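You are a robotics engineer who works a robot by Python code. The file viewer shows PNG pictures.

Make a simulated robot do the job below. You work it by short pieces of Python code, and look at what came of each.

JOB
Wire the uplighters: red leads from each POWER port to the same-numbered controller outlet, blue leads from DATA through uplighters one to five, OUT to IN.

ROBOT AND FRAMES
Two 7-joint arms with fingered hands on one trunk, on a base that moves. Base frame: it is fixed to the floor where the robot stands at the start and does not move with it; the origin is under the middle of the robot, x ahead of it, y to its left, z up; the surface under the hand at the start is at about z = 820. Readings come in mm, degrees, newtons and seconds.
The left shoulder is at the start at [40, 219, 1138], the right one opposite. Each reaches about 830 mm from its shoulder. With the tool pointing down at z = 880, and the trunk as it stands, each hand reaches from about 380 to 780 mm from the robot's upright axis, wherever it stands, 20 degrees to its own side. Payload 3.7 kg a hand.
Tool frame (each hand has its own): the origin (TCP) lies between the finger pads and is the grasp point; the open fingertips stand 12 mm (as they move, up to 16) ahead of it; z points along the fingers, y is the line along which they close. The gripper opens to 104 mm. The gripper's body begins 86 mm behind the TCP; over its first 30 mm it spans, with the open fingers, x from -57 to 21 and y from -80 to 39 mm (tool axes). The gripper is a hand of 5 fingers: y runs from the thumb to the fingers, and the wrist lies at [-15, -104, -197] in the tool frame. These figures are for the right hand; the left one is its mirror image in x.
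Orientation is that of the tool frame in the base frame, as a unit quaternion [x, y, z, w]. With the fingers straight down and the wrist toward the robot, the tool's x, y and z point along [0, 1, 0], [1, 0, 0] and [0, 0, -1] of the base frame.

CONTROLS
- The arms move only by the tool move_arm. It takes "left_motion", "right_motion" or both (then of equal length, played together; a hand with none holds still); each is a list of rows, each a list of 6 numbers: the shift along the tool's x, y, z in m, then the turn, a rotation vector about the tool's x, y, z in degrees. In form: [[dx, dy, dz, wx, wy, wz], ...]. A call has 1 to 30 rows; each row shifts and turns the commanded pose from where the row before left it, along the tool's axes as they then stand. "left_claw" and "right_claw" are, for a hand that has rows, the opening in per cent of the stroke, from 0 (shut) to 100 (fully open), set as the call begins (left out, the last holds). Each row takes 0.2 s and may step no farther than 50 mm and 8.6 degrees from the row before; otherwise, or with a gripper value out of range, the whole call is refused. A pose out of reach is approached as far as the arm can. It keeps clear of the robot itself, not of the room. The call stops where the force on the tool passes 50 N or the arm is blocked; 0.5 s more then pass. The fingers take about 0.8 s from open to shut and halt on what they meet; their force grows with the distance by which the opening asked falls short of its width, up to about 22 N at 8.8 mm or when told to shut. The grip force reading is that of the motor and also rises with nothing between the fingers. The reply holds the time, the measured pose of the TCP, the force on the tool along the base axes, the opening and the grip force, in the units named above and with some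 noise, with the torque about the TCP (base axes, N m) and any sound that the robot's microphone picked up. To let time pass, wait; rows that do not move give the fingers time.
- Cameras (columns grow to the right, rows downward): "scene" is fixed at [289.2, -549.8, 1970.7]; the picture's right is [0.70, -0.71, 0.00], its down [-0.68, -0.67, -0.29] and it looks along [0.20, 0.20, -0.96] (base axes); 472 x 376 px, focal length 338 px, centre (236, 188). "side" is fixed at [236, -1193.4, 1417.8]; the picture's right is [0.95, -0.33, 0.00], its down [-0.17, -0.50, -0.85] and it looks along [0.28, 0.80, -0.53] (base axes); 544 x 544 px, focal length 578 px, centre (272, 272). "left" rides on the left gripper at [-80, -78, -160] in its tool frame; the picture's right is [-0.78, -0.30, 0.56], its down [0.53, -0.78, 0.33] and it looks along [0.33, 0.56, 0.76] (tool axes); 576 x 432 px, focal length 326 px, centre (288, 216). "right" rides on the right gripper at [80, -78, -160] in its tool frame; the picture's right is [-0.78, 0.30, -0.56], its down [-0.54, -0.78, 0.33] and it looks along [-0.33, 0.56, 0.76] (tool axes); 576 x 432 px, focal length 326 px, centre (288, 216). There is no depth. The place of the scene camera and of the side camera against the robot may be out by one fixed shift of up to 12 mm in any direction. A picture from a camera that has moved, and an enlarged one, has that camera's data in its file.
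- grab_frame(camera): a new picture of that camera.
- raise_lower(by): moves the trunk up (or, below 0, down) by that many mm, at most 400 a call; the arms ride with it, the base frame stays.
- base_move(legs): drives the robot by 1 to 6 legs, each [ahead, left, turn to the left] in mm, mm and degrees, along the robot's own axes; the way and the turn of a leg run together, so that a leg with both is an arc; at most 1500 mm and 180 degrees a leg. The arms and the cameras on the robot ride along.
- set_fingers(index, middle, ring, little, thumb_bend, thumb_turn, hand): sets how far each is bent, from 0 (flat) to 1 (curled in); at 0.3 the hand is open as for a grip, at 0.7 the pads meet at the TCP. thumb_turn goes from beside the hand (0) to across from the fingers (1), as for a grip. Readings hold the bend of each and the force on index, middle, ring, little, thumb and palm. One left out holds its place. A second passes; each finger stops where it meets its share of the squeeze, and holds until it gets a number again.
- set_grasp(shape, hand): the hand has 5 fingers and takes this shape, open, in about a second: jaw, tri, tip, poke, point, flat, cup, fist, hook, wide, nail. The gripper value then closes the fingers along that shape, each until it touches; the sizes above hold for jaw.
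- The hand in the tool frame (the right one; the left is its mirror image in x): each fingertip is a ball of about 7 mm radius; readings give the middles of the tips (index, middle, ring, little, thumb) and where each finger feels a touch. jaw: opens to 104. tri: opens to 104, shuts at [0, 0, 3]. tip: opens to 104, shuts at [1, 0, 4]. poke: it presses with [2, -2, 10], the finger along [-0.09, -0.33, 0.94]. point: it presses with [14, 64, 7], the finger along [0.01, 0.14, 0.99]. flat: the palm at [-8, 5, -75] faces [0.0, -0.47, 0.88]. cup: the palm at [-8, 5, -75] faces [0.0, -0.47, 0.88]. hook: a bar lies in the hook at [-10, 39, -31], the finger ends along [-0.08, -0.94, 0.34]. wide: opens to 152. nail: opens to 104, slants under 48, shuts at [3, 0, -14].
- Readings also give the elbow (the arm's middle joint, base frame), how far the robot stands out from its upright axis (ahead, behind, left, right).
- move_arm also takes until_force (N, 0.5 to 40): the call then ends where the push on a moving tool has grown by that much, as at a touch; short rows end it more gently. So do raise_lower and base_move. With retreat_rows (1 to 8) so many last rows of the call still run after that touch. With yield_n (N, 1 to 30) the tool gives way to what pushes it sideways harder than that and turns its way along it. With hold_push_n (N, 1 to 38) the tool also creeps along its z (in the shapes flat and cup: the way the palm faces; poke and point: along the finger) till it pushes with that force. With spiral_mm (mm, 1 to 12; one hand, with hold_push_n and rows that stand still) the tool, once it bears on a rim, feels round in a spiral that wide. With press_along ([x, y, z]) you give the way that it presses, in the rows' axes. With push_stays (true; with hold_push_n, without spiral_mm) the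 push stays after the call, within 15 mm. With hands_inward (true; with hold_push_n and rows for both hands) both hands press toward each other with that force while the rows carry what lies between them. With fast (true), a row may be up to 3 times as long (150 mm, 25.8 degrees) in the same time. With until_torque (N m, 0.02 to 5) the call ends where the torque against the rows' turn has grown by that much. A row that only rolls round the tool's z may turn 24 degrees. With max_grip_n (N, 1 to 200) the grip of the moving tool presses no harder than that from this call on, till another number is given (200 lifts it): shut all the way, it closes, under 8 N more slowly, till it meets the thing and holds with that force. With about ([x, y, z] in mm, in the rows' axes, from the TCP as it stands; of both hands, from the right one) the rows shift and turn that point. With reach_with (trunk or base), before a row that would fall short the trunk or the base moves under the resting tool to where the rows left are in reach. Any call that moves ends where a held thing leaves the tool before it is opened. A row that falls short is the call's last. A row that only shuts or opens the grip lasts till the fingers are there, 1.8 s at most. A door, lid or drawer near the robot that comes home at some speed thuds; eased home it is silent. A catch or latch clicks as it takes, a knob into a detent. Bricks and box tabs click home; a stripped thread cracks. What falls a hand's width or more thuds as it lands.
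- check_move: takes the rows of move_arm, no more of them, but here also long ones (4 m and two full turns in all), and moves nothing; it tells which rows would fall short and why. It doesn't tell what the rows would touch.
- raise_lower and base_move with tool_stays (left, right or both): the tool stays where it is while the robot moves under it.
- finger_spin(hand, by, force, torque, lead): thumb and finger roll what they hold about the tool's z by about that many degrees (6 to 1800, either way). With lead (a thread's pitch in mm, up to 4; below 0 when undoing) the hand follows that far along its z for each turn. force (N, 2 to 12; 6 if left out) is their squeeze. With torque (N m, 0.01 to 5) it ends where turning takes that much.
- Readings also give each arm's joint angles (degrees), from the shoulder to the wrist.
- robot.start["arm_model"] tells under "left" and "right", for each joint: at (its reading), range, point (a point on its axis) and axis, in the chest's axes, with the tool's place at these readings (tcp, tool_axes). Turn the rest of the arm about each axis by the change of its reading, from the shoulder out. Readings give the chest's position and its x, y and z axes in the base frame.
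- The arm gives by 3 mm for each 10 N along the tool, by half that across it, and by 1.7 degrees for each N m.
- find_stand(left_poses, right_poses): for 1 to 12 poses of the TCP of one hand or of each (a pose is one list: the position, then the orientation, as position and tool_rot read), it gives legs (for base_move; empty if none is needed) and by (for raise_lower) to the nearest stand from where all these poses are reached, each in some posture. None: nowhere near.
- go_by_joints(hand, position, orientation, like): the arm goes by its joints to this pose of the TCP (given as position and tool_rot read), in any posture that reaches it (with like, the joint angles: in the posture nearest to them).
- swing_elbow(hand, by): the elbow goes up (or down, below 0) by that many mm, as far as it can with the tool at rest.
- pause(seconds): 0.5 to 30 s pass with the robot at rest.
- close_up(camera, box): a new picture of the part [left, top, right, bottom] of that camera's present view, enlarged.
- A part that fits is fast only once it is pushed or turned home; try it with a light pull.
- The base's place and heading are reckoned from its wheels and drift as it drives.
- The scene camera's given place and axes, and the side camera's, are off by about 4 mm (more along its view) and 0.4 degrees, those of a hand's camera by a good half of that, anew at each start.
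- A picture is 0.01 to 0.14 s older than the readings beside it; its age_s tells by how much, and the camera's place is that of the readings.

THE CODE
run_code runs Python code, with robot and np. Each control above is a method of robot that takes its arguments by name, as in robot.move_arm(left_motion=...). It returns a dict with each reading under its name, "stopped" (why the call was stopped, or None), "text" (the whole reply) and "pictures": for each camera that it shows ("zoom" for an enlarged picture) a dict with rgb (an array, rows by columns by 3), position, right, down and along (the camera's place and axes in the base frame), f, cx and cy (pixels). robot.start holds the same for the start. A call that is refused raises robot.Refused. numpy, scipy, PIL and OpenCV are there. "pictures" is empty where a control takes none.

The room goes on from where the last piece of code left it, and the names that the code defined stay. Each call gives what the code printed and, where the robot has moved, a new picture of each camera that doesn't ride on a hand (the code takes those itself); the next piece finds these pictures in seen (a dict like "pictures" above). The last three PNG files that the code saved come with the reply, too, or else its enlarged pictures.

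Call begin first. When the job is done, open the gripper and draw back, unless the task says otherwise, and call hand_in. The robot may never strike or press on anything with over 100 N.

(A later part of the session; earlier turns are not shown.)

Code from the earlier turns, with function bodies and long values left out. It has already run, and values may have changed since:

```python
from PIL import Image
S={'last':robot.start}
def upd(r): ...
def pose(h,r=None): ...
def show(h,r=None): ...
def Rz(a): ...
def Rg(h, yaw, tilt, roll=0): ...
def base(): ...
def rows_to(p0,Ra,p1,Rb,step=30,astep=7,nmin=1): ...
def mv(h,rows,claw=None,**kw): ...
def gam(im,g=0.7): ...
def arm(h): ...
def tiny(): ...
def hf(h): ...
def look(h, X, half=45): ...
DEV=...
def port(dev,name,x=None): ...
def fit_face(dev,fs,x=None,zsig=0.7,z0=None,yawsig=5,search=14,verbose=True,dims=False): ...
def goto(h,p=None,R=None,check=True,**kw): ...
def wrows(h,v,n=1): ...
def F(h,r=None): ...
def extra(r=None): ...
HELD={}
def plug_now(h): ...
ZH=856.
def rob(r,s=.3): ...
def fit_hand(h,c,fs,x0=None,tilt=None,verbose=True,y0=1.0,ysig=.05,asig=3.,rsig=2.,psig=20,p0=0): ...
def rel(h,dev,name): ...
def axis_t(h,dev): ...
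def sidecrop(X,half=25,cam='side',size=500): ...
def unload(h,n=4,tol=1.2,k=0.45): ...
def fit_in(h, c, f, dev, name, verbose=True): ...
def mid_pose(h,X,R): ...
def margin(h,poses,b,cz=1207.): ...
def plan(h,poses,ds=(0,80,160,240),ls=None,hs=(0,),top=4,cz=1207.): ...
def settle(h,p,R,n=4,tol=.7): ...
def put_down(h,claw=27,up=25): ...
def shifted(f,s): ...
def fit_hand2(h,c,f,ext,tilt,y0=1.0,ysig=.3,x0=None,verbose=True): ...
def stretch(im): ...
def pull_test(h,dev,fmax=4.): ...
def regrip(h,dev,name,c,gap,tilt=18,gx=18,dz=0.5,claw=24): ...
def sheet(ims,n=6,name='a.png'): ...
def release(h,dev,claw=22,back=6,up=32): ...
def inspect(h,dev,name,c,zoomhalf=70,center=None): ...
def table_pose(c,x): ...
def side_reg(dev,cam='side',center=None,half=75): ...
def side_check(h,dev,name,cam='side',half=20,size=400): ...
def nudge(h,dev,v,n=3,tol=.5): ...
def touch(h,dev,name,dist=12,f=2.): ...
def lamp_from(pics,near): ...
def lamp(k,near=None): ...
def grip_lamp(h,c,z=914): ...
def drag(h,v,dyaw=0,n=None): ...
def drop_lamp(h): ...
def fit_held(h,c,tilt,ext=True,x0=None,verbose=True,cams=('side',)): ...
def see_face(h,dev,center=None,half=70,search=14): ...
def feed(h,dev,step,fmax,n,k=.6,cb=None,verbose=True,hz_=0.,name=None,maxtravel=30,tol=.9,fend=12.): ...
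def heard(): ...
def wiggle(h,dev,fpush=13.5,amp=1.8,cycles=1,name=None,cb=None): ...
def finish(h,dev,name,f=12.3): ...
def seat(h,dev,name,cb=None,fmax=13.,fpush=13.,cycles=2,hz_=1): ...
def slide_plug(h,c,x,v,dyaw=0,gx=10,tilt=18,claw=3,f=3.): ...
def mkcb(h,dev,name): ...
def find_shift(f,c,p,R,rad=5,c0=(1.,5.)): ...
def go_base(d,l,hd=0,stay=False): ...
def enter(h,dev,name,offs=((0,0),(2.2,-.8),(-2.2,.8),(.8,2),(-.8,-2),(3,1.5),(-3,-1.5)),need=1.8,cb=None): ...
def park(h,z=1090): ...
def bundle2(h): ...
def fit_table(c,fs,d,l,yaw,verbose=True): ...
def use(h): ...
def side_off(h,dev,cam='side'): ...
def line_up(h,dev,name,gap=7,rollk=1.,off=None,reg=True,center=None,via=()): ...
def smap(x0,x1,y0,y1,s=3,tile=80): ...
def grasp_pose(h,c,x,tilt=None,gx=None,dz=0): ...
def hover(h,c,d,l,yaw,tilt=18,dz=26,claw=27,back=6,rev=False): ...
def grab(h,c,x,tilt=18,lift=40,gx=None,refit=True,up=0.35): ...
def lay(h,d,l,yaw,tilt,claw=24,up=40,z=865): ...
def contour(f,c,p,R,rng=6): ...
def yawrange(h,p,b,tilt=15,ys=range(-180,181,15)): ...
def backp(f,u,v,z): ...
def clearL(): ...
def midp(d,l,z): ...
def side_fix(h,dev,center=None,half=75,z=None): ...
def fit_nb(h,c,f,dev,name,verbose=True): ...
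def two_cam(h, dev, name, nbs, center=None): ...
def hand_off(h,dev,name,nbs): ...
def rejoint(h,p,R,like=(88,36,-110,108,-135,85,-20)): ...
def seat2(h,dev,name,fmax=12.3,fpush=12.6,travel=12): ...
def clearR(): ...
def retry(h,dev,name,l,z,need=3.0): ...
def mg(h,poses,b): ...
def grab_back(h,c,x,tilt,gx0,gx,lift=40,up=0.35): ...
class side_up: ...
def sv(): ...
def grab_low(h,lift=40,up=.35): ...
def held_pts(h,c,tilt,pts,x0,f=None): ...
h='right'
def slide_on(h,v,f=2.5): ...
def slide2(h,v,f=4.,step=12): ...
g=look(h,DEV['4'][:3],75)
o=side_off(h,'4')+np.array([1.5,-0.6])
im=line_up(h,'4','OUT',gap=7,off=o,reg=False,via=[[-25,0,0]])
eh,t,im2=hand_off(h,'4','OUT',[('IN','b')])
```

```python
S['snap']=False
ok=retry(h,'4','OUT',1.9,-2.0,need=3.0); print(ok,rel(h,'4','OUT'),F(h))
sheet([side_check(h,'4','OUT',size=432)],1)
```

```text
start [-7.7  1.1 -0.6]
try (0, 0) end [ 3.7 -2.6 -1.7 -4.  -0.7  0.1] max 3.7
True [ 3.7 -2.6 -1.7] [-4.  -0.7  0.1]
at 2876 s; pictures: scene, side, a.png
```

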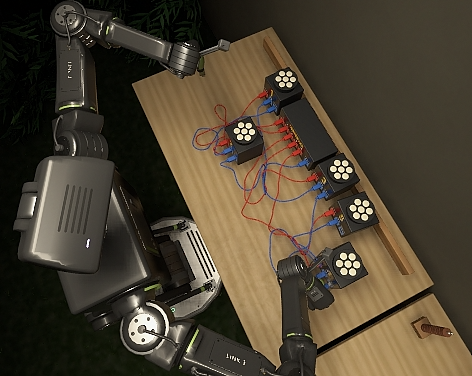

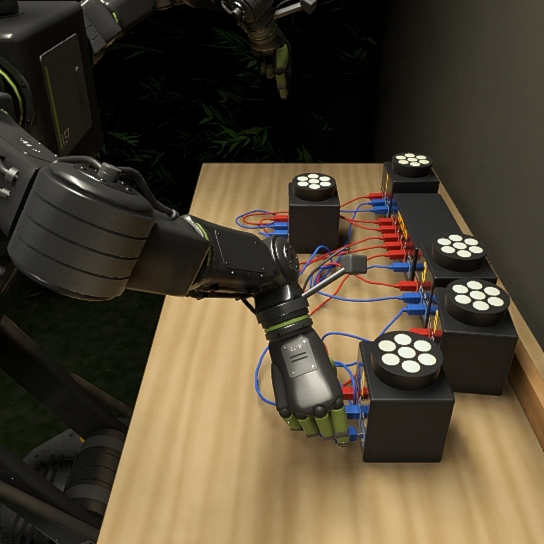

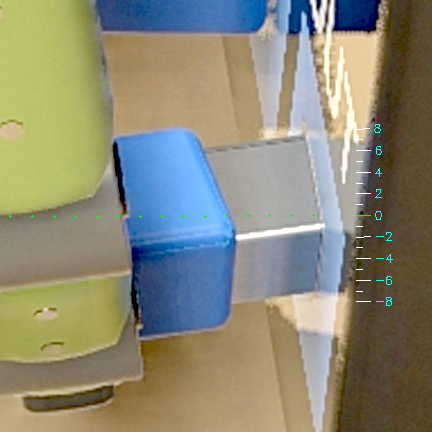

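```python
g=look(h,port('4','OUT')-[20,0,0],55); print(S['last']['right_finger forces'],F(h)); sheet([g['rgb'],look('side',port('4','OUT')-[35,0,0],55)['rgb'][56:488]],2)
```

```text
[20.3, 0.0, 0.1, 0.0, 20.5, 0.0] [-4.  -0.7  0.1]
at 2876 s; pictures: a.png
```

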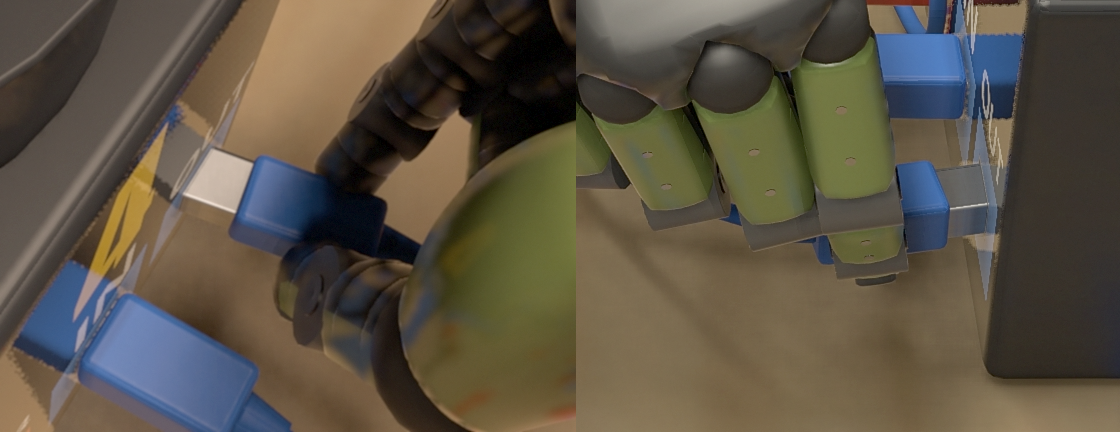

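```python
p,R=pose(h); tip=port('4','OUT')+[2,0,0]; Q=Rz(-8); p2=tip+Q@(p-tip)
r=mv(h,rows_to(p,R,p2+[-.5,0,0],Q@R,1,1.5)+[[0]*6]*2); print(pose(h)[0],F(h))
im=fit_held(h,'b',18,x0=[19.3,2,-1.5,1,0,1]); print(rel(h,'4','OUT'))
sheet([np.hstack([im,side_check(h,'4','OUT',size=432)])],1)
```

```text
[ 706.6 -547.   859.9] [-1.2  0.6 -0.3]
held [19.1, 1.7, -1.5, 2.3, -1.6, 1.3, 6.8, 3.4] n 279 mad 0.22
[ 5.5  1.3 -2.1]
at 2879 s; pictures: scene, side, a.png
```

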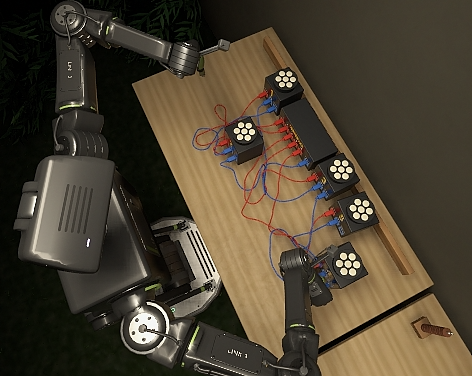

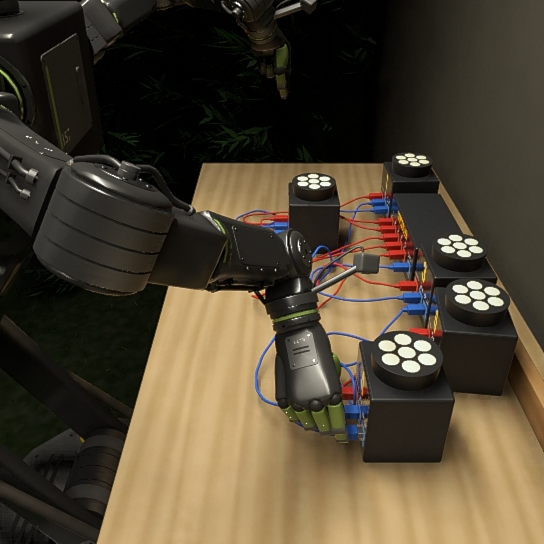

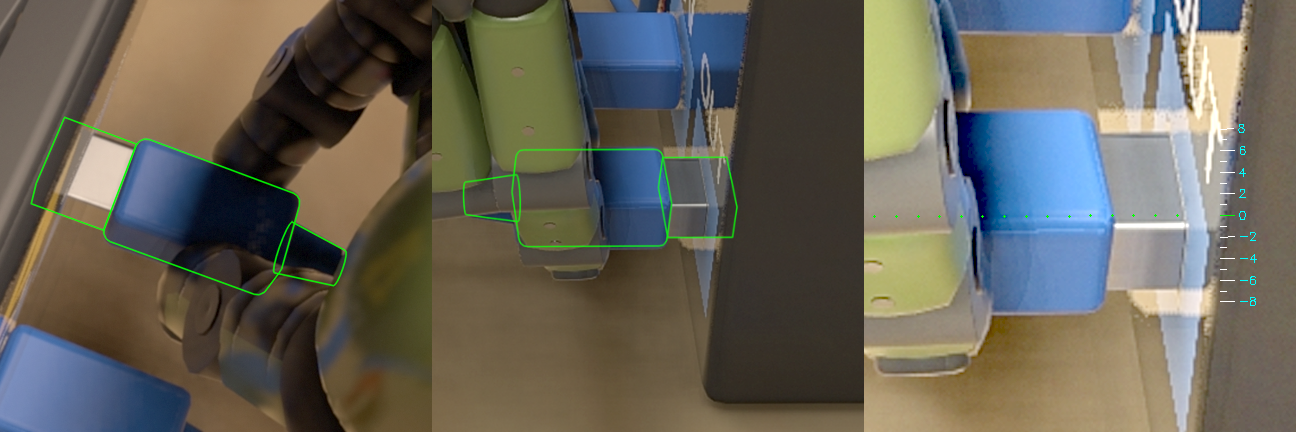

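```python
ok=seat2(h,'4','OUT'); print(ok,rel(h,'4','OUT'),F(h)); sheet([side_check(h,'4','OUT',size=432)],1); print(lamp('4',(778,-507)))
```

```text
feed 12 snap False
[[ 5.5  1.7 -1.3 -3.   0.9  0.2]
 [ 5.7  2.5 -1.3 -5.8  0.6  0.5]
 [ 7.5  3.1 -2.1 -7.4 -0.1  0.4]
 [ 8.2  2.1 -1.5 -9.6  0.3  0.7]
 [13.8  1.2 -2.1 -4.1 -1.2  0. ]
 [16.   3.6 -3.1 -1.2 -0.5  0.4]]
[18.6  2.3 -2.8 -2.   0.9 -0.4]
[ 0.  -1.6] [19.4  2.1 -3. ] [-1.8  0.2  1.4] 
[ 1.6 -0.8] [19.6  4.7 -3.3] [-1.8 -1.1  0.1] 
[1.6 0.8] [22.8  3.9 -1.7] [-2.4 -0.6 -1.3] 
[0.  1.6] [24.2  3.  -1.2] [-2.  -0.1 -1.9] 
[-1.6  0.8] [24.8  1.8 -2.2] [-2.   1.1 -1.2] 
[-1.6 -0.8] [26.8  0.9 -1.6] [-1.9 -0.1  1. ] 
[0. 0.] [27.8  1.9 -1.2] [-2.2 -1.2 -1. ] 
False [27.8  1.9 -1.2] [-2.2 -1.2 -1. ]
[ 794.3 -505.3    4.4]
at 2896 s; pictures: scene, side, a.png
```

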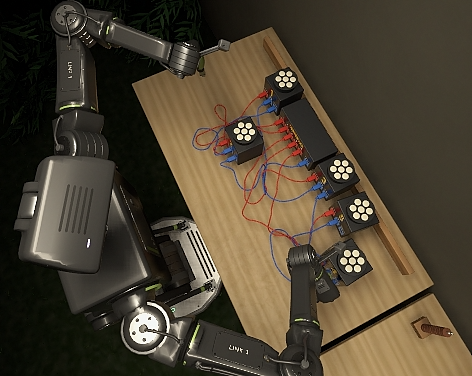

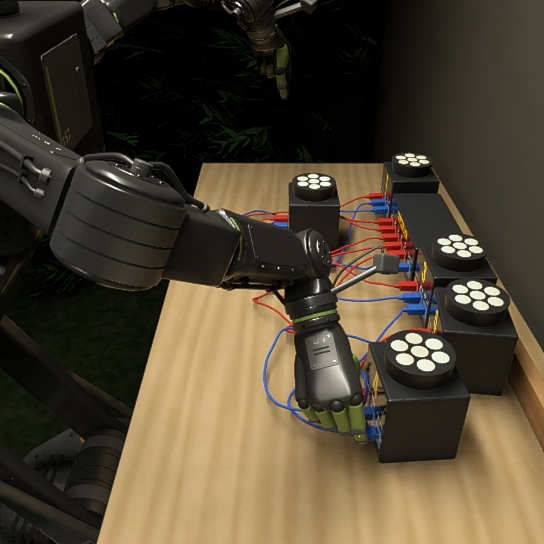

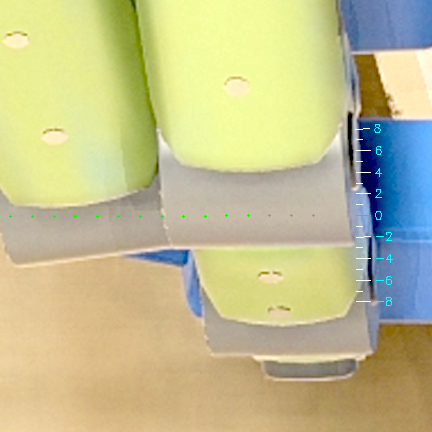

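```python
show(h); p=pose(h)[0]
g=look(h,p+[20,0,0],55); a=look('side',p+[20,0,0],45)['rgb'][56:488]; b=look('side',[790,-510,880],120)['rgb'][56:488]
sheet([np.hstack([g['rgb'],a]),np.hstack([hf(h)['rgb'],b])],1)
```

```text
right t 2896.3 p [ 728.9 -546.3  860.8] F [-2.  -0.8 -0.2] w 12.6 g 21.8 ff [20.7, 0.0, 0.0, 0.0, 19.6, 0.0] stop None
at 2896 s; pictures: a.png
```

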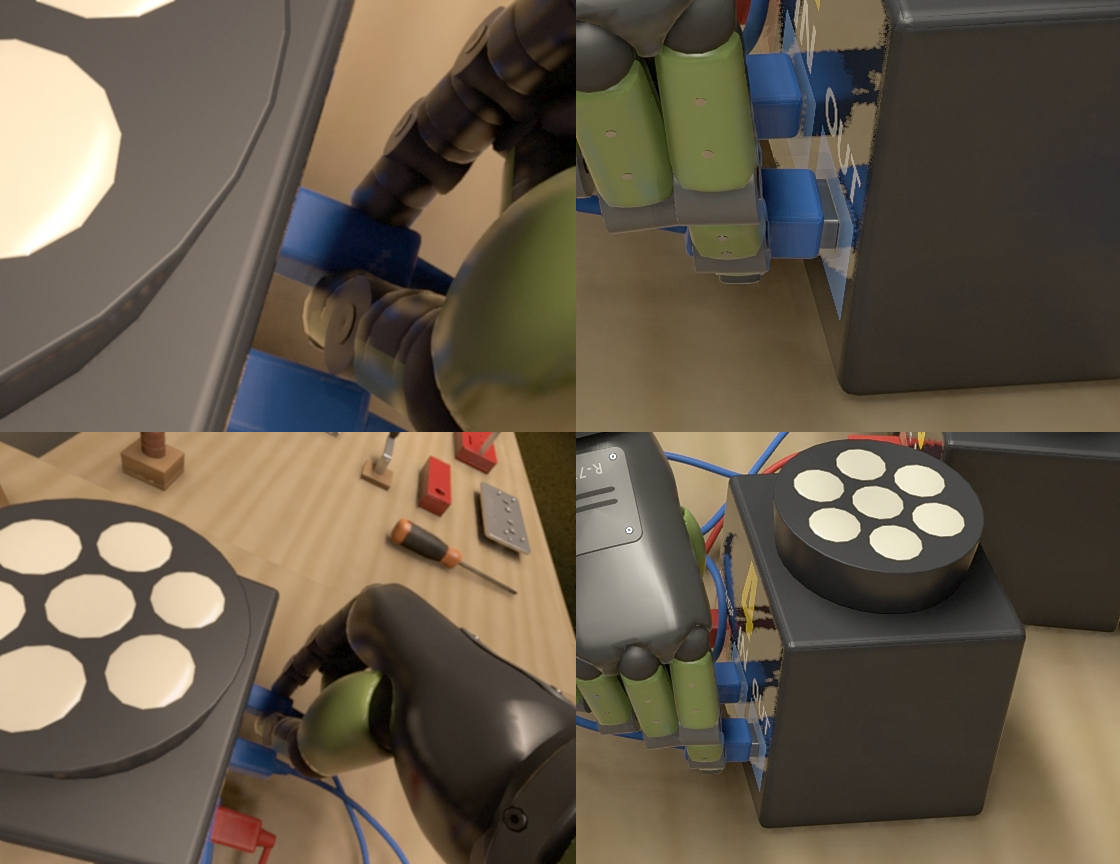

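```python
print(unload(h,n=3,tol=.8)); upd(robot.pause(seconds=4)); c4=lamp('4',(794,-505)); print(c4)
def dev_from_lamp(c,c0=np.array([778.3,-507.3,0.1]),d0=np.array([733.06,-512.13,856.5,0.34])):
    Q=Rz(c[2]-c0[2]); ctr=d0[:3]+Rz(d0[3])@[48,0,0]; ctr2=ctr+np.r_[c[:2]-c0[:2],0]; return np.r_[ctr2-Rz(d0[3]+c[2]-c0[2])@[48,0,0],d0[3]+c[2]-c0[2]]
DEV['4']=dev_from_lamp(c4); print(DEV['4'])
im=fit_held(h,'b',18,x0=HELD[h]['x']); print(rel(h,'4','OUT'), np.degrees(np.arctan2(*plug_now(h)[1][1::-1,0])))
l=feed(h,'4',0.8,5,5,hz_=1,name='OUT',verbose=False,maxtravel=4); print(l); print(lamp('4',(794,-505)))
sheet([im],1)
```

```text
[ 0.2  0.3 -0.1]
[ 794.9 -505.1    3.7]
[ 749.7 -513.   856.5    3.9]
held [18.8, 1.9, -1.5, 1.7, 0.6, 1.4, -0.2, 3.6] n 296 mad 0.2
[ 9.3  2.3 -0.9] 0.9217941430461808
[[10.3  1.4 -0.7 -0.2  0.1  0.3]
 [10.3  0.5 -0.7 -0.8 -0.3 -0.3]
 [11.6  3.6 -0.1 -1.3 -0.6 -0.1]
 [12.2  1.2 -2.5 -1.2 -0.1  0.4]
 [12.9  1.5 -1.2 -1.3 -0.1 -0.1]]
[ 797.9 -504.6    4.7]
at 2906 s; pictures: scene, side, a.png
```

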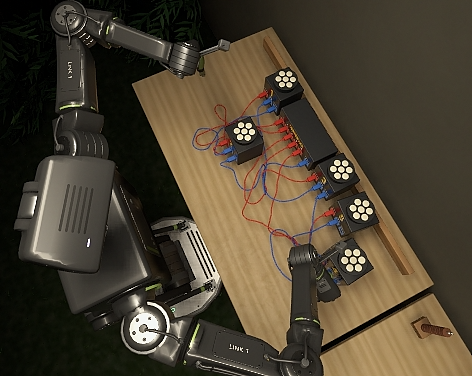

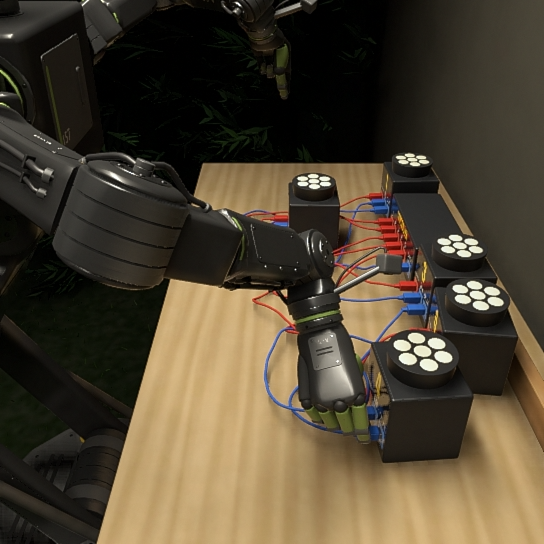

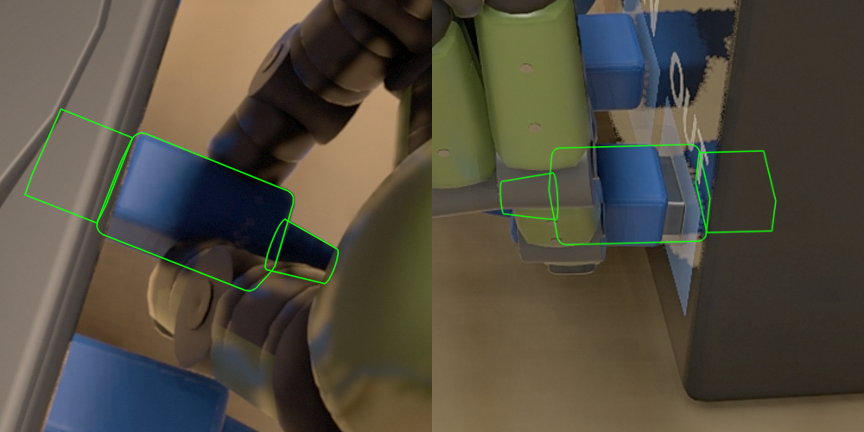

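```python
c4=lamp('4',(798,-505)); DEV['4']=dev_from_lamp(c4); Rp=Rz(DEV['4'][3]); ims=[look('side',port('4','OUT'),30)['rgb'][72:472,72:472]]
for i in range(6):
    r=mv(h,wrows(h,Rp@[-1.2,0,0],1)+[[0]*6]*3); print(pose(h)[0],F(h),r['right_torque'] if 'right_torque' in r else '',lamp('4',(798,-505)),extra() or '')
ims.append(look('side',port('4','OUT'),30)['rgb'][72:472,72:472]); sheet(ims,2); print(r['text'][:1500])
```

```text
[ 732.7 -546.4  859.5] [ 0.4 -0.1  0.1] [-0.01, -0.03, 0.01] [ 798.  -504.6    4.5] 
[ 730.6 -546.6  860.3] [ 1.4  0.8 -0.3] [0.0, 0.02, -0.01] [ 797.2 -505.1    4.1] 
[ 729.6 -547.1  859.9] [ 2.   1.1 -0.1] [0.02, 0.02, -0.01] [ 796.  -505.8    3.8] 
[ 728.3 -548.5  860. ] [ 2.   0.4 -0.2] [0.01, 0.0, 0.04] [ 795.  -506.2    3.2] 
[ 727.8 -546.9  859.2] [1.7 0.  0.3] [-0.01, -0.01, -0.01] [ 794.1 -506.5    2.6] 
[ 726.  -546.5  859.1] [ 1.3  0.7 -0.2] [-0.02, -0.03, 0.03] [ 793.5 -506.8    2.4] 
time: 2911.7
left_position: [672.3, -24.8, 1078.4]
left_tool_rot: [0.248, 0.965, -0.021, 0.083]
left_contact_force: [0.5, -0.3, -0.8]
left_mean force: [0.14, 0.31, -0.02]
left_torque: [-0.02, 0.03, -0.02]
left_gripper_width: 19.1
left_grip_force: 0.1
left_shape: tip
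left_bend: [0.62, 0.93, 0.95, 0.96, 0.63, 1.0]
left_finger forces: [0.1, 0.0, 0.1, 0.1, 0.0, 0.1]
left_fingertips: [[0.1, 18.0, 4.0], [8.1, -4.1, -46.7], [25.1, -7.1, -55.4], [37.5, -8.2, -61.9], [-0.2, -18.6, 3.1]]
left_joint angles: [123.2, 70.0, -115.9, 121.9, -112.7, 105.3, -51.7]
left_elbow: [448.2, 173.9, 1268.7]
right_position: [507.2, -754.0, 859.1]
right_tool_rot: [0.972, -0.169, 0.158, 0.038]
right_contact_force: [1.0, -0.3, 0.3]
right_mean force: [1.48, 0.21, -0.24]
right_torque: [-0.02, -0.03, 0.03]
right_gripper_width: 12.7
right_grip_force: 21.4
right_shape: tip
right_bend: [0.67, 1.0, 1.0, 1.0, 0.66, 1.0]
right_finger forces: [20.3, 0.0, 0.0, 0.1, 20.8, 0.0]
right_fingertips: [[0.9, 12.4, 2.8], [-7.5, -1.7, -58.6], [-25.9, -4.1, -65.8], [-36.9, -5.8, -70.4], [0.6, -12.2, 2.6]]
right_touch: [[0.7, 7.9, 2.8], -, -, -, [0.7, -7.2, 3.2]]
right_joint angles: [87.8, 46.2, -119.8, 99.9, -131.2, 87.1, -16.4]
right_elbow: [256.5, -762.7, 1193.1]
right joints allow a turn about the tool's z of: [220.0, -50.0]
trunk travel left (down, up): [-448.0, 24.0]
robot x, y, heading: [141.4, -257.1, -19.2]
stands out: [517.0, 308.0, 584.0, 513.0]
chest position: [146.1, -262.5, 1210.1]
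chest axes: [[0.9454, -0.326, -0.
at 2912 s; pictures: scene, side, a.png
```

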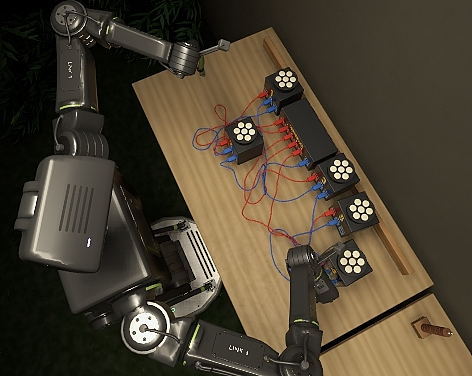

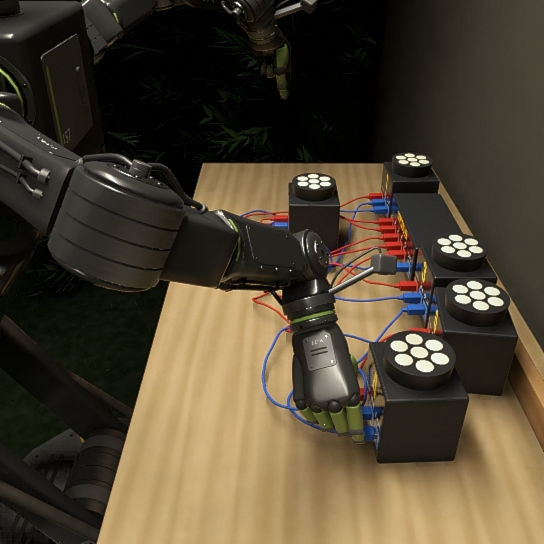

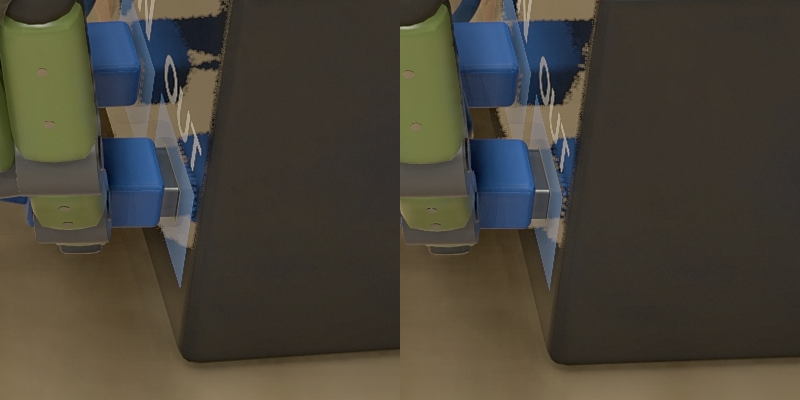

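```python
for i in range(4):
    r=mv(h,wrows(h,[-1.2,0,0],1)+[[0]*6]*3)
print(unload(h,n=4,tol=.6)); c4=lamp('4',(790,-507)); print(c4); upd(robot.pause(seconds=20)); c4=lamp('4',(790,-507)); print(c4,F(h))
DEV['4']=dev_from_lamp(c4)
l=feed(h,'4',0.8,5,5,hz_=0,name='OUT',verbose=False,maxtravel=4); print(l); print(lamp('4',(790,-505))); tiny()
```

```text
[ 0.2 -0.  -0. ]
[ 790.  -507.8    0.7]
[ 790.5 -507.6    1.1] [-0.1  0.  -0.6]
[[ 7.2  1.  -1.5 -1.2  1.  -0.3]
 [ 7.4  1.  -1.5 -2.4  0.2 -0.4]
 [ 7.5  1.1 -1.5 -2.7 -0.4 -0.2]
 [ 7.1  3.3 -2.3 -4.9  0.   0.9]
 [ 7.7  3.4 -0.6 -4.7 -0.1  0.1]]
[ 790.4 -507.5    1.1]
at 2941 s; pictures: scene, side, t.png
```

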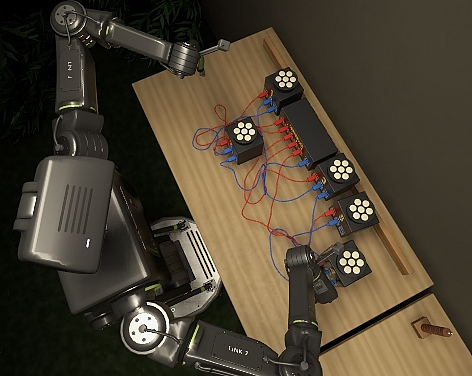

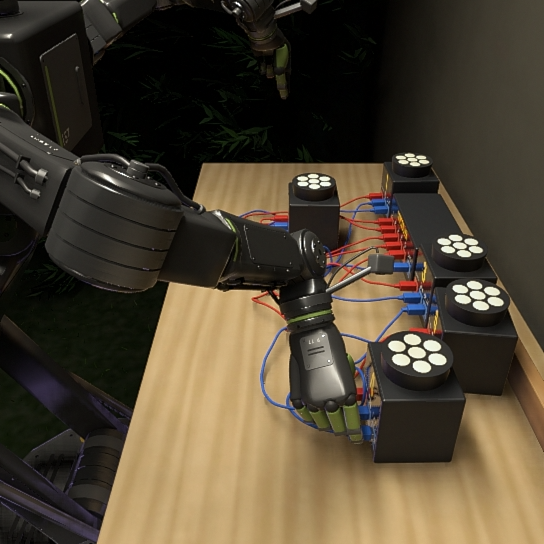

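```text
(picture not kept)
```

```python
def creep(h,dev,name,fmax=10.5,n=14,step=.7,near=None):
    Rp=Rz(DEV[dev][3]); S['snap']=False; c0=lamp(dev,near); fpk=0
    for i in range(n):
        f=Rp.T@F(h); e=f[1:]; lat=np.clip(e*.45,-.8,.8)*(np.abs(e)>.5); s=np.clip((fmax+f[0])*.4,-.3,step)
        r=mv(h,wrows(h,Rp@np.r_[s,lat],1)+[[0]*6]*3); f=Rp.T@F(h); ex=extra(); c=lamp(dev,near); mvd=np.linalg.norm((c-c0)[:2]) if c is not None else -1
        print(i,rel(h,dev,name),f,'light moved %.1f'%mvd,ex or '')
        if any('snap' in t for t in ex): S['snap']=True; return True
        if mvd>1.0: return False
    return False
ok=creep(h,'4','OUT',fmax=10.,n=12,near=(790,-507)); print(ok); sheet([look('side',port('4','OUT'),30)['rgb'][72:472,72:472]],1)
```

```text
0 [ 7.7  3.4 -0.5] [-4.9  0.3 -0.3] light moved 0.0 
1 [ 8.1  3.5 -0.6] [-6.7  0.1  0.4] light moved 0.0 
2 [ 8.1  3.6 -0.6] [-6.6  0.1  0.9] light moved 0.0 
3 [11.   2.9 -1.6] [-7.9  0.2  0.5] light moved 0.0 
4 [11.2  3.1 -1. ] [-8.  -0.3  0.3] light moved 0.0 
5 [11.1  2.4 -2.4] [-8.4 -0.5  0.5] light moved 0.0 ['heard: snap']
True
at 2946 s; pictures: scene, side, a.png
```

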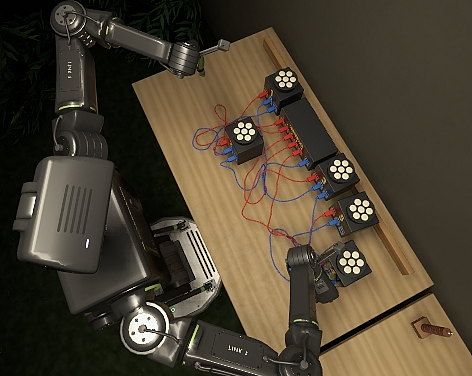

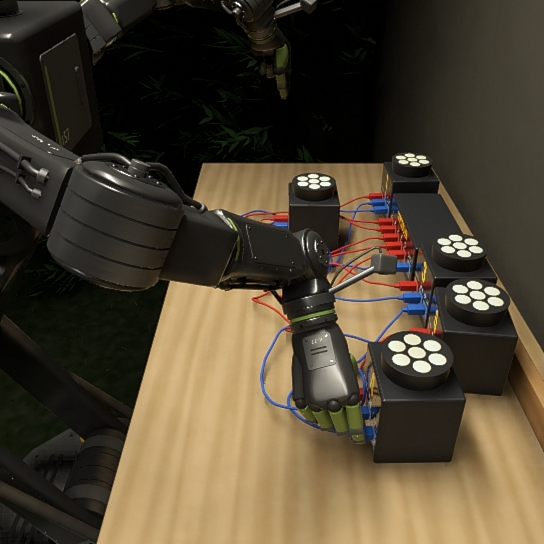

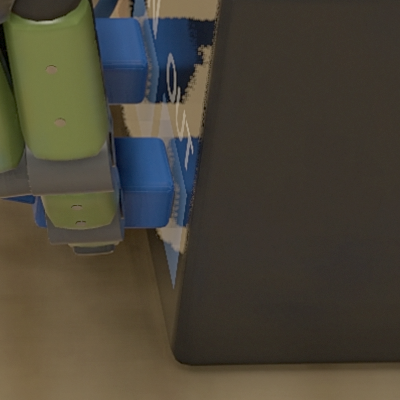

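```python
release(h,'4',claw=18,back=10); p=pose(h)[0]; goto(h,[p[0]-40,p[1]-5,930]); 
z=look(h,port('4','IN'),80); Image.fromarray(gam(z['rgb'])).save('b.png')
goto(h,[p[0]-70,p[1]-5,1000]); clearR()
Image.fromarray(gam(np.array(smap(540,980,-640,-160,2)))).save('a.png'); print([(k,lamp(k,(790,-507) if k=='4' else None)) for k in '12345'])
```

```text
goto short right [-1.7  0.9  2.9] 0.3 []
right q [ 120.2  100.4 -105.9  127.1 -123.7   96.5  -91.1] elbow [ 229.5 -735.2 1184.6] chest [ 221.4 -201.1 1206.1]
[('1', array([913.5, 122.7,   1.1])), ('2', array([696.9,   8.3,  -0.9])), ('3', array([ 913.7, -246.6,   -0.3])), ('4', array([ 790.5, -507.6,    1.1])), ('5', array([ 900.5, -385.3,   -7.3]))]
at 2956 s; pictures: scene, side, b.png, a.png
```

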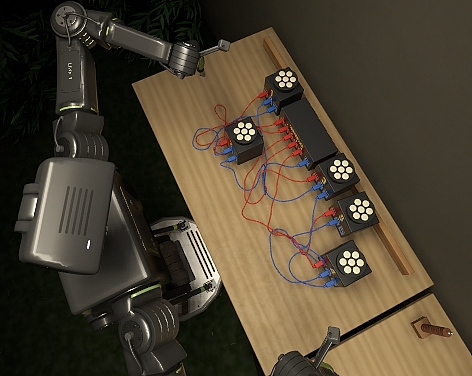

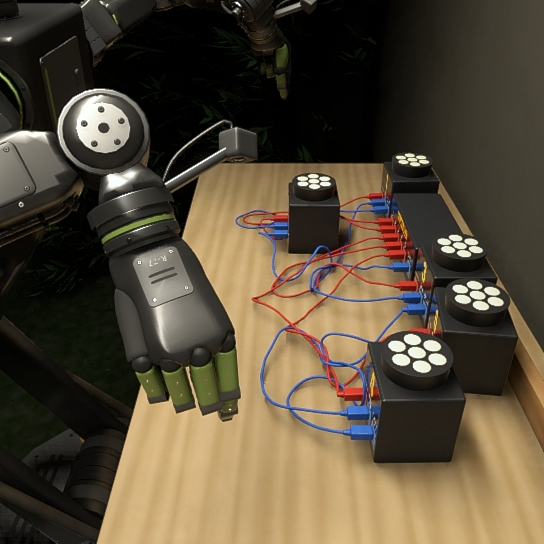

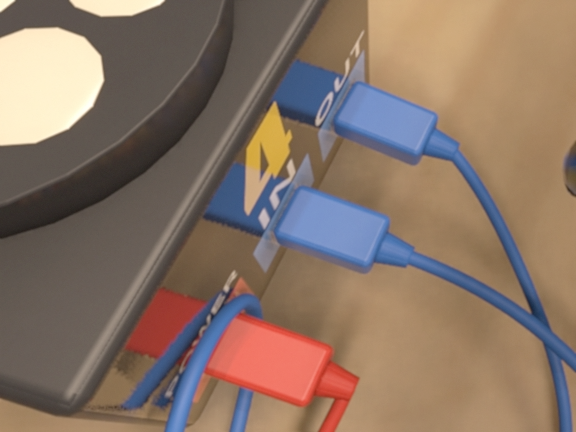

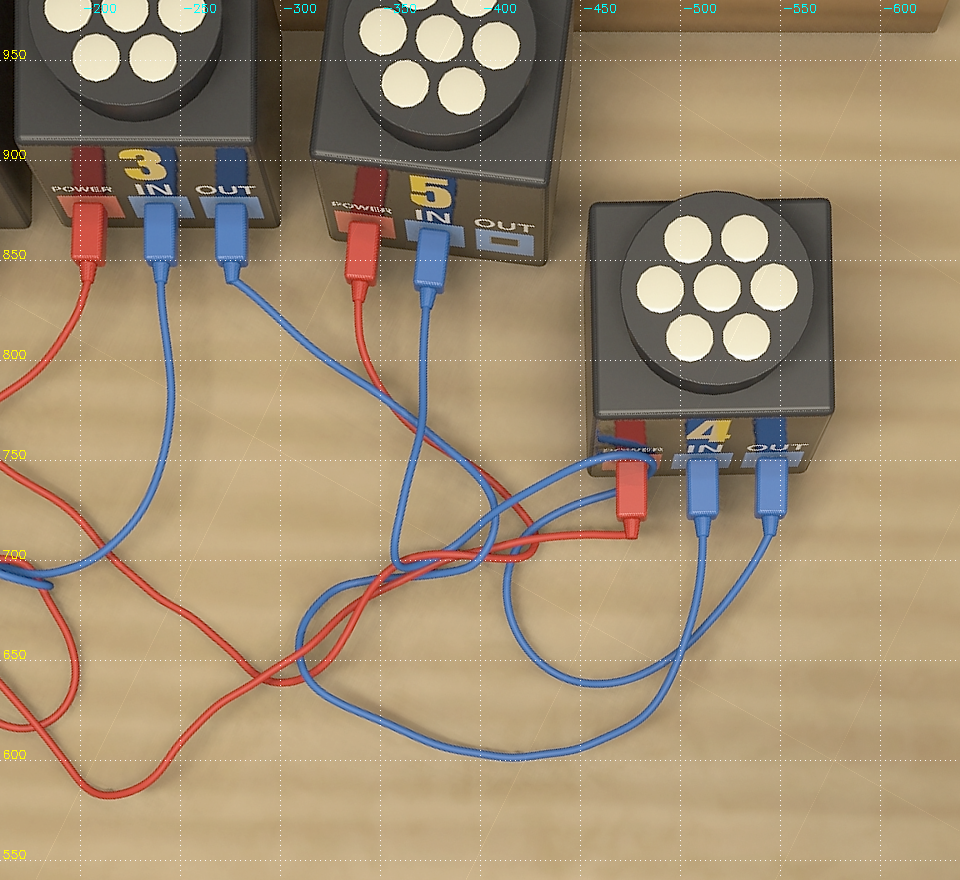

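```python
OFF=np.array([2.8,-4.5]); c4=lamp('4',(790,-507))
print(mg(h,[([793,-504,995],91,0),([793,-504,914],91,0),([743,-504,914],91,0),([750,-510,914],0,0),([750,-365,914],0,0),([750,-365,1000],0,0)],base()))
goto(h,[660,-600,1040],Rg(h,50,4)); upd(robot.set_grasp(shape='wide',hand=h))
X=np.r_[c4[:2]+OFF,0]+Rz(c4[2]+90)@[8,0,0]
goto(h,[X[0],X[1],1005],Rg(h,c4[2]+90,0),claw=100); arm(h); show(h); print(S['last']['right_fingertips'])
sheet([hf(h)['rgb'],look('side',[790,-510,950],130)['rgb'][56:488]],2)
```

```text
[35, 40, 36, 20, 19, 16]
right q [ 108.3   56.8 -116.4   96.1 -108.5   49.9 -132.3] elbow [ 444.1 -674.8 1257.2] chest [ 223.5 -198.9 1207.6]
right t 2961.1 p [ 794.6 -504.4 1003.6] F [-0.1 -0.3  0.5] w 152.1 g 0.1 ff [0.0, 0.0, 0.1, 0.0, 0.1, 0.0] stop None
[[5.6, 82.8, -13.4], [-10.4, 82.7, -12.7], [-27.4, 84.1, -16.7], [-46.0, 76.7, -37.3], [-0.5, -84.0, -14.7]]
at 2961 s; pictures: scene, side, a.png
```

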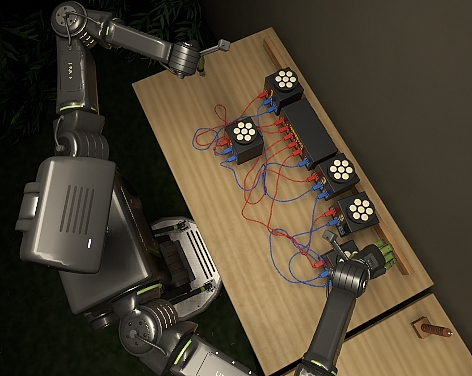

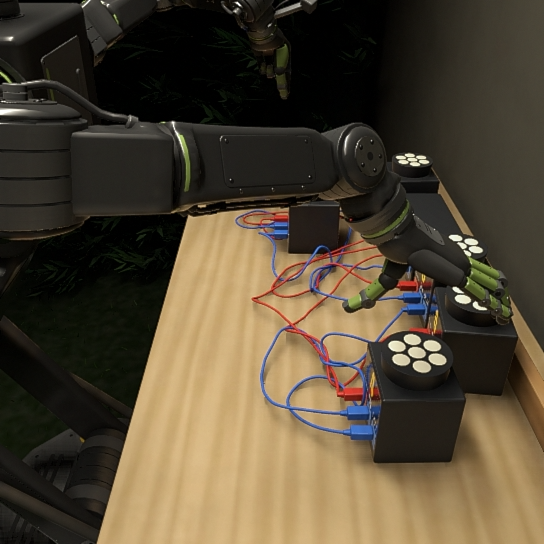

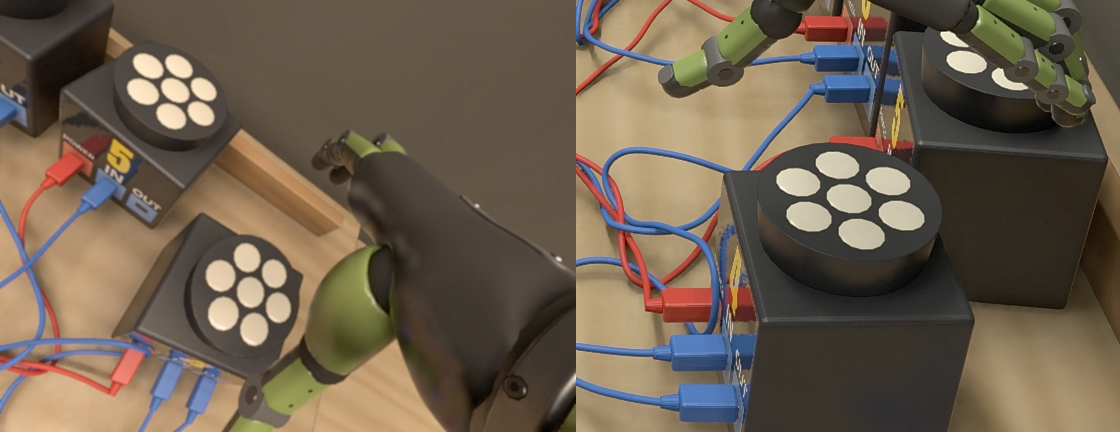

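```python
grip_lamp(h,np.array([c4[0],c4[1],c4[2]+90]),z=914); show(h)
sheet([hf(h)['rgb'],look('side',[790,-510,900],130)['rgb'][56:488]],2)
```

```text
gripped [ 794.3 -500.9  917.6] [-0.7 -1.4 -2.9] 102.8 [20.1, 8.3, 3.2, 0.0, 31.4, 0.0]
right t 2973.3 p [ 794.3 -500.9  917.6] F [-2.  -0.6 -3.2] w 102.8 g 22.0 ff [20.1, 8.3, 3.2, 0.0, 31.4, 0.0] stop None
at 2973 s; pictures: scene, side, a.png
```

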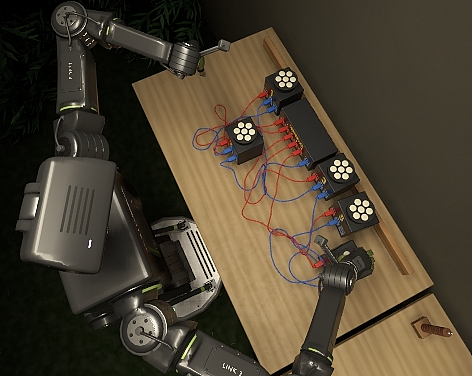

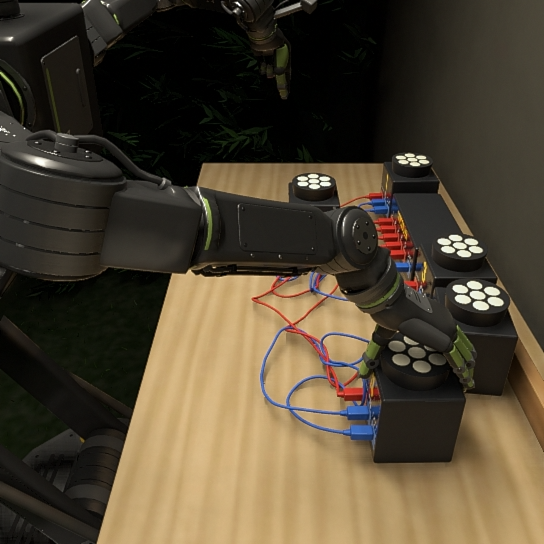

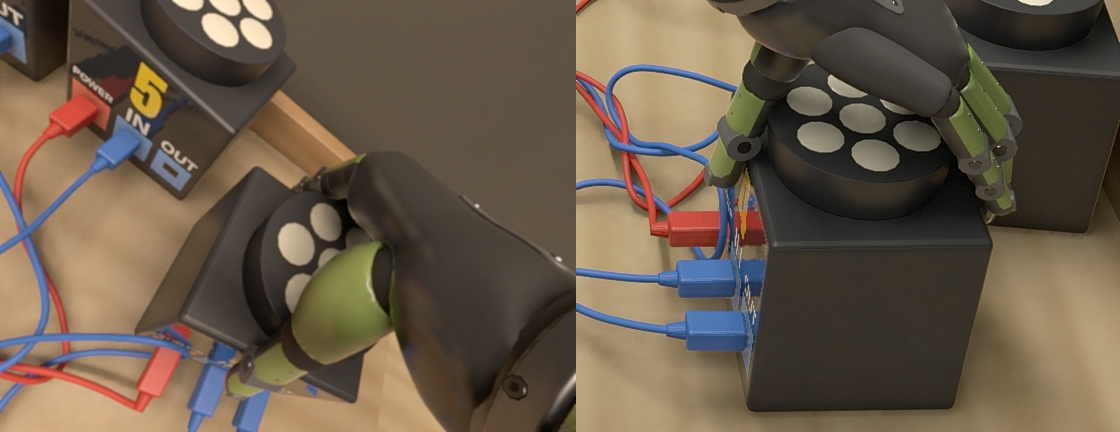

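```python
def drag2(h,v,dyaw=0,n=None,wmin=88,fz=-3,fmax=24):
    v=np.array([v[0],v[1],0.]); n=n or int(max(1,np.ceil(np.linalg.norm(v)/12),np.ceil(abs(dyaw)/4)))
    for i in range(n):
        p,R=pose(h); f=F(h); dz=np.clip((f[2]-fz)*.25,-1.5,1.5)
        r=mv(h,rows_to(p,R,p+v/n+[0,0,dz],Rz(dyaw/n)@R,3,1.2)+[[0]*6]*2); print(pose(h)[0],F(h),r[h+'_gripper_width'],r[h+'_finger forces'],extra() or '')
        if r['stopped'] or np.linalg.norm(F(h))>fmax or r[h+'_gripper_width']<wmin: return False
    return True
def sv(): 
    p=pose(h)[0]; return look('side',[p[0]-10,p[1],885],130)['rgb'][56:488]
ok=drag2(h,[-20,3],n=2); sheet([sv()],1)
```

```text
[ 788.4 -501.4  916.9] [ 9.2 -1.2 -5.6] 98.2 [19.0, 10.4, 5.0, 0.0, 24.4, 0.0] 
[ 780.4 -499.8  919.1] [12.2 -2.7 -0.6] 98.1 [25.1, 9.6, 4.2, 0.1, 25.9, 0.1]
at 2976 s; pictures: scene, side, a.png
```

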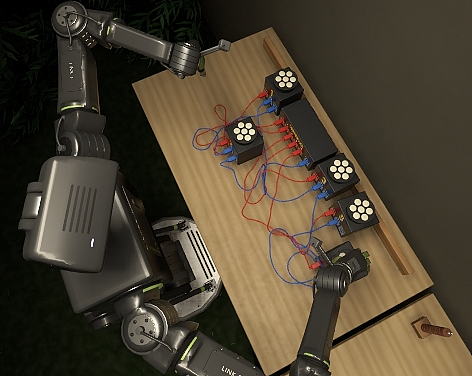

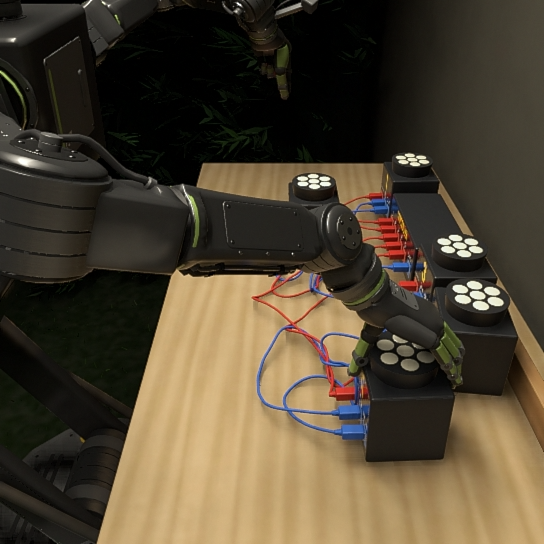

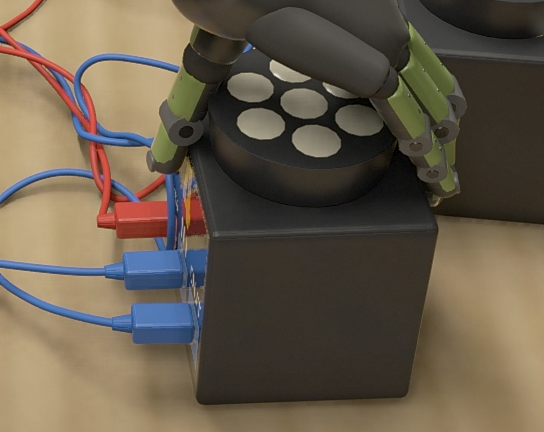

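```python
ims=[]
ok=drag2(h,[-18,2],n=2); ims.append(sv())
if ok: ok=drag2(h,[-18,2],n=2); ims.append(sv())
sheet(ims,2)
```

```text
[ 771.  -498.8  919.6] [11.6 -1.5 -1.5] 98.1 [23.1, 9.8, 4.4, 0.1, 24.0, 0.1] 
[ 763.6 -497.4  920.6] [12.2 -2.2 -0.1] 98.3 [22.7, 9.5, 4.1, 0.1, 22.5, 0.1] 
[ 755.7 -495.9  922. ] [12.  -2.4 -0.2] 98.1 [23.0, 9.3, 4.2, 0.0, 22.5, 0.0] 
[ 745.9 -494.3  921.8] [12.2 -2.3 -1.1] 97.5 [25.0, 8.6, 3.9, 0.1, 22.9, 0.0]
at 2982 s; pictures: scene, side, a.png
```

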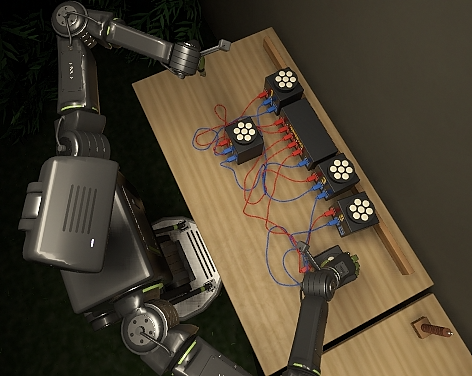

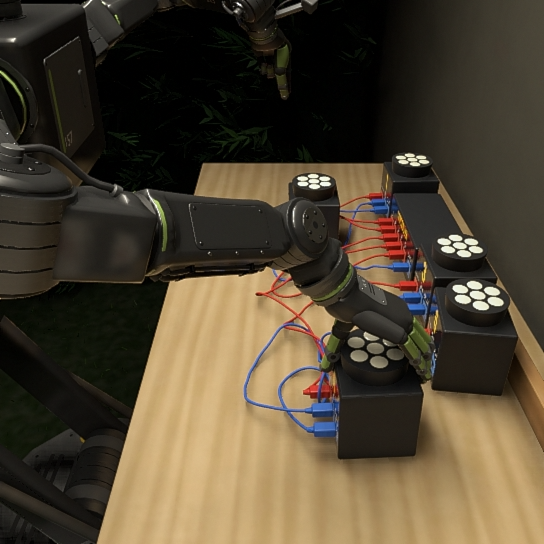

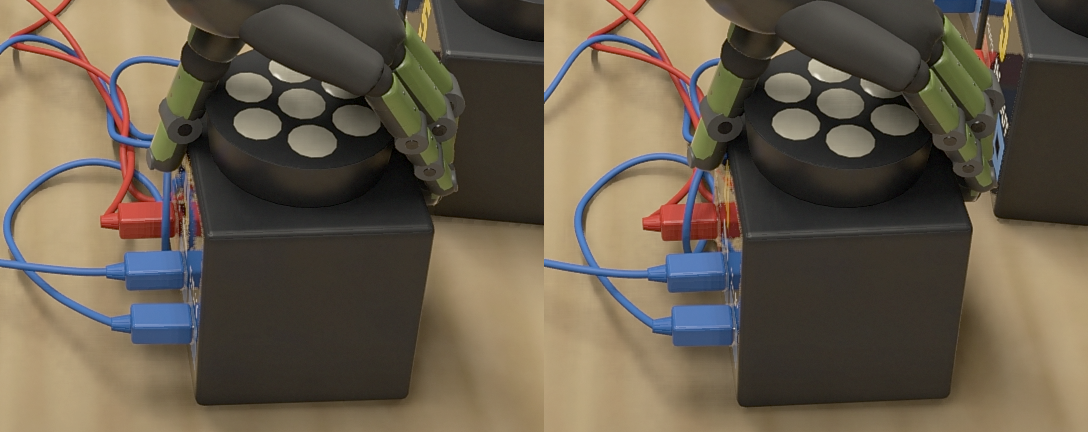

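```python
drop_lamp(h); p=pose(h)[0]; goto(h,[p[0]-60,p[1]-90,1050],Rg(h,40,0)); clearR()
c4=lamp('4',(742,-500)); print(c4)
Image.fromarray(gam(np.array(smap(540,900,-600,-200,2.2)))).save('a.png')
```

```text
right q [ 120.5  100.1 -107.1  126.9 -123.7   96.3  -90.7] elbow [ 230.3 -736.2 1185.2] chest [ 221.2 -201.6 1208.2]
[ 745.9 -501.4    1.3]
at 2996 s; pictures: scene, side, a.png
```

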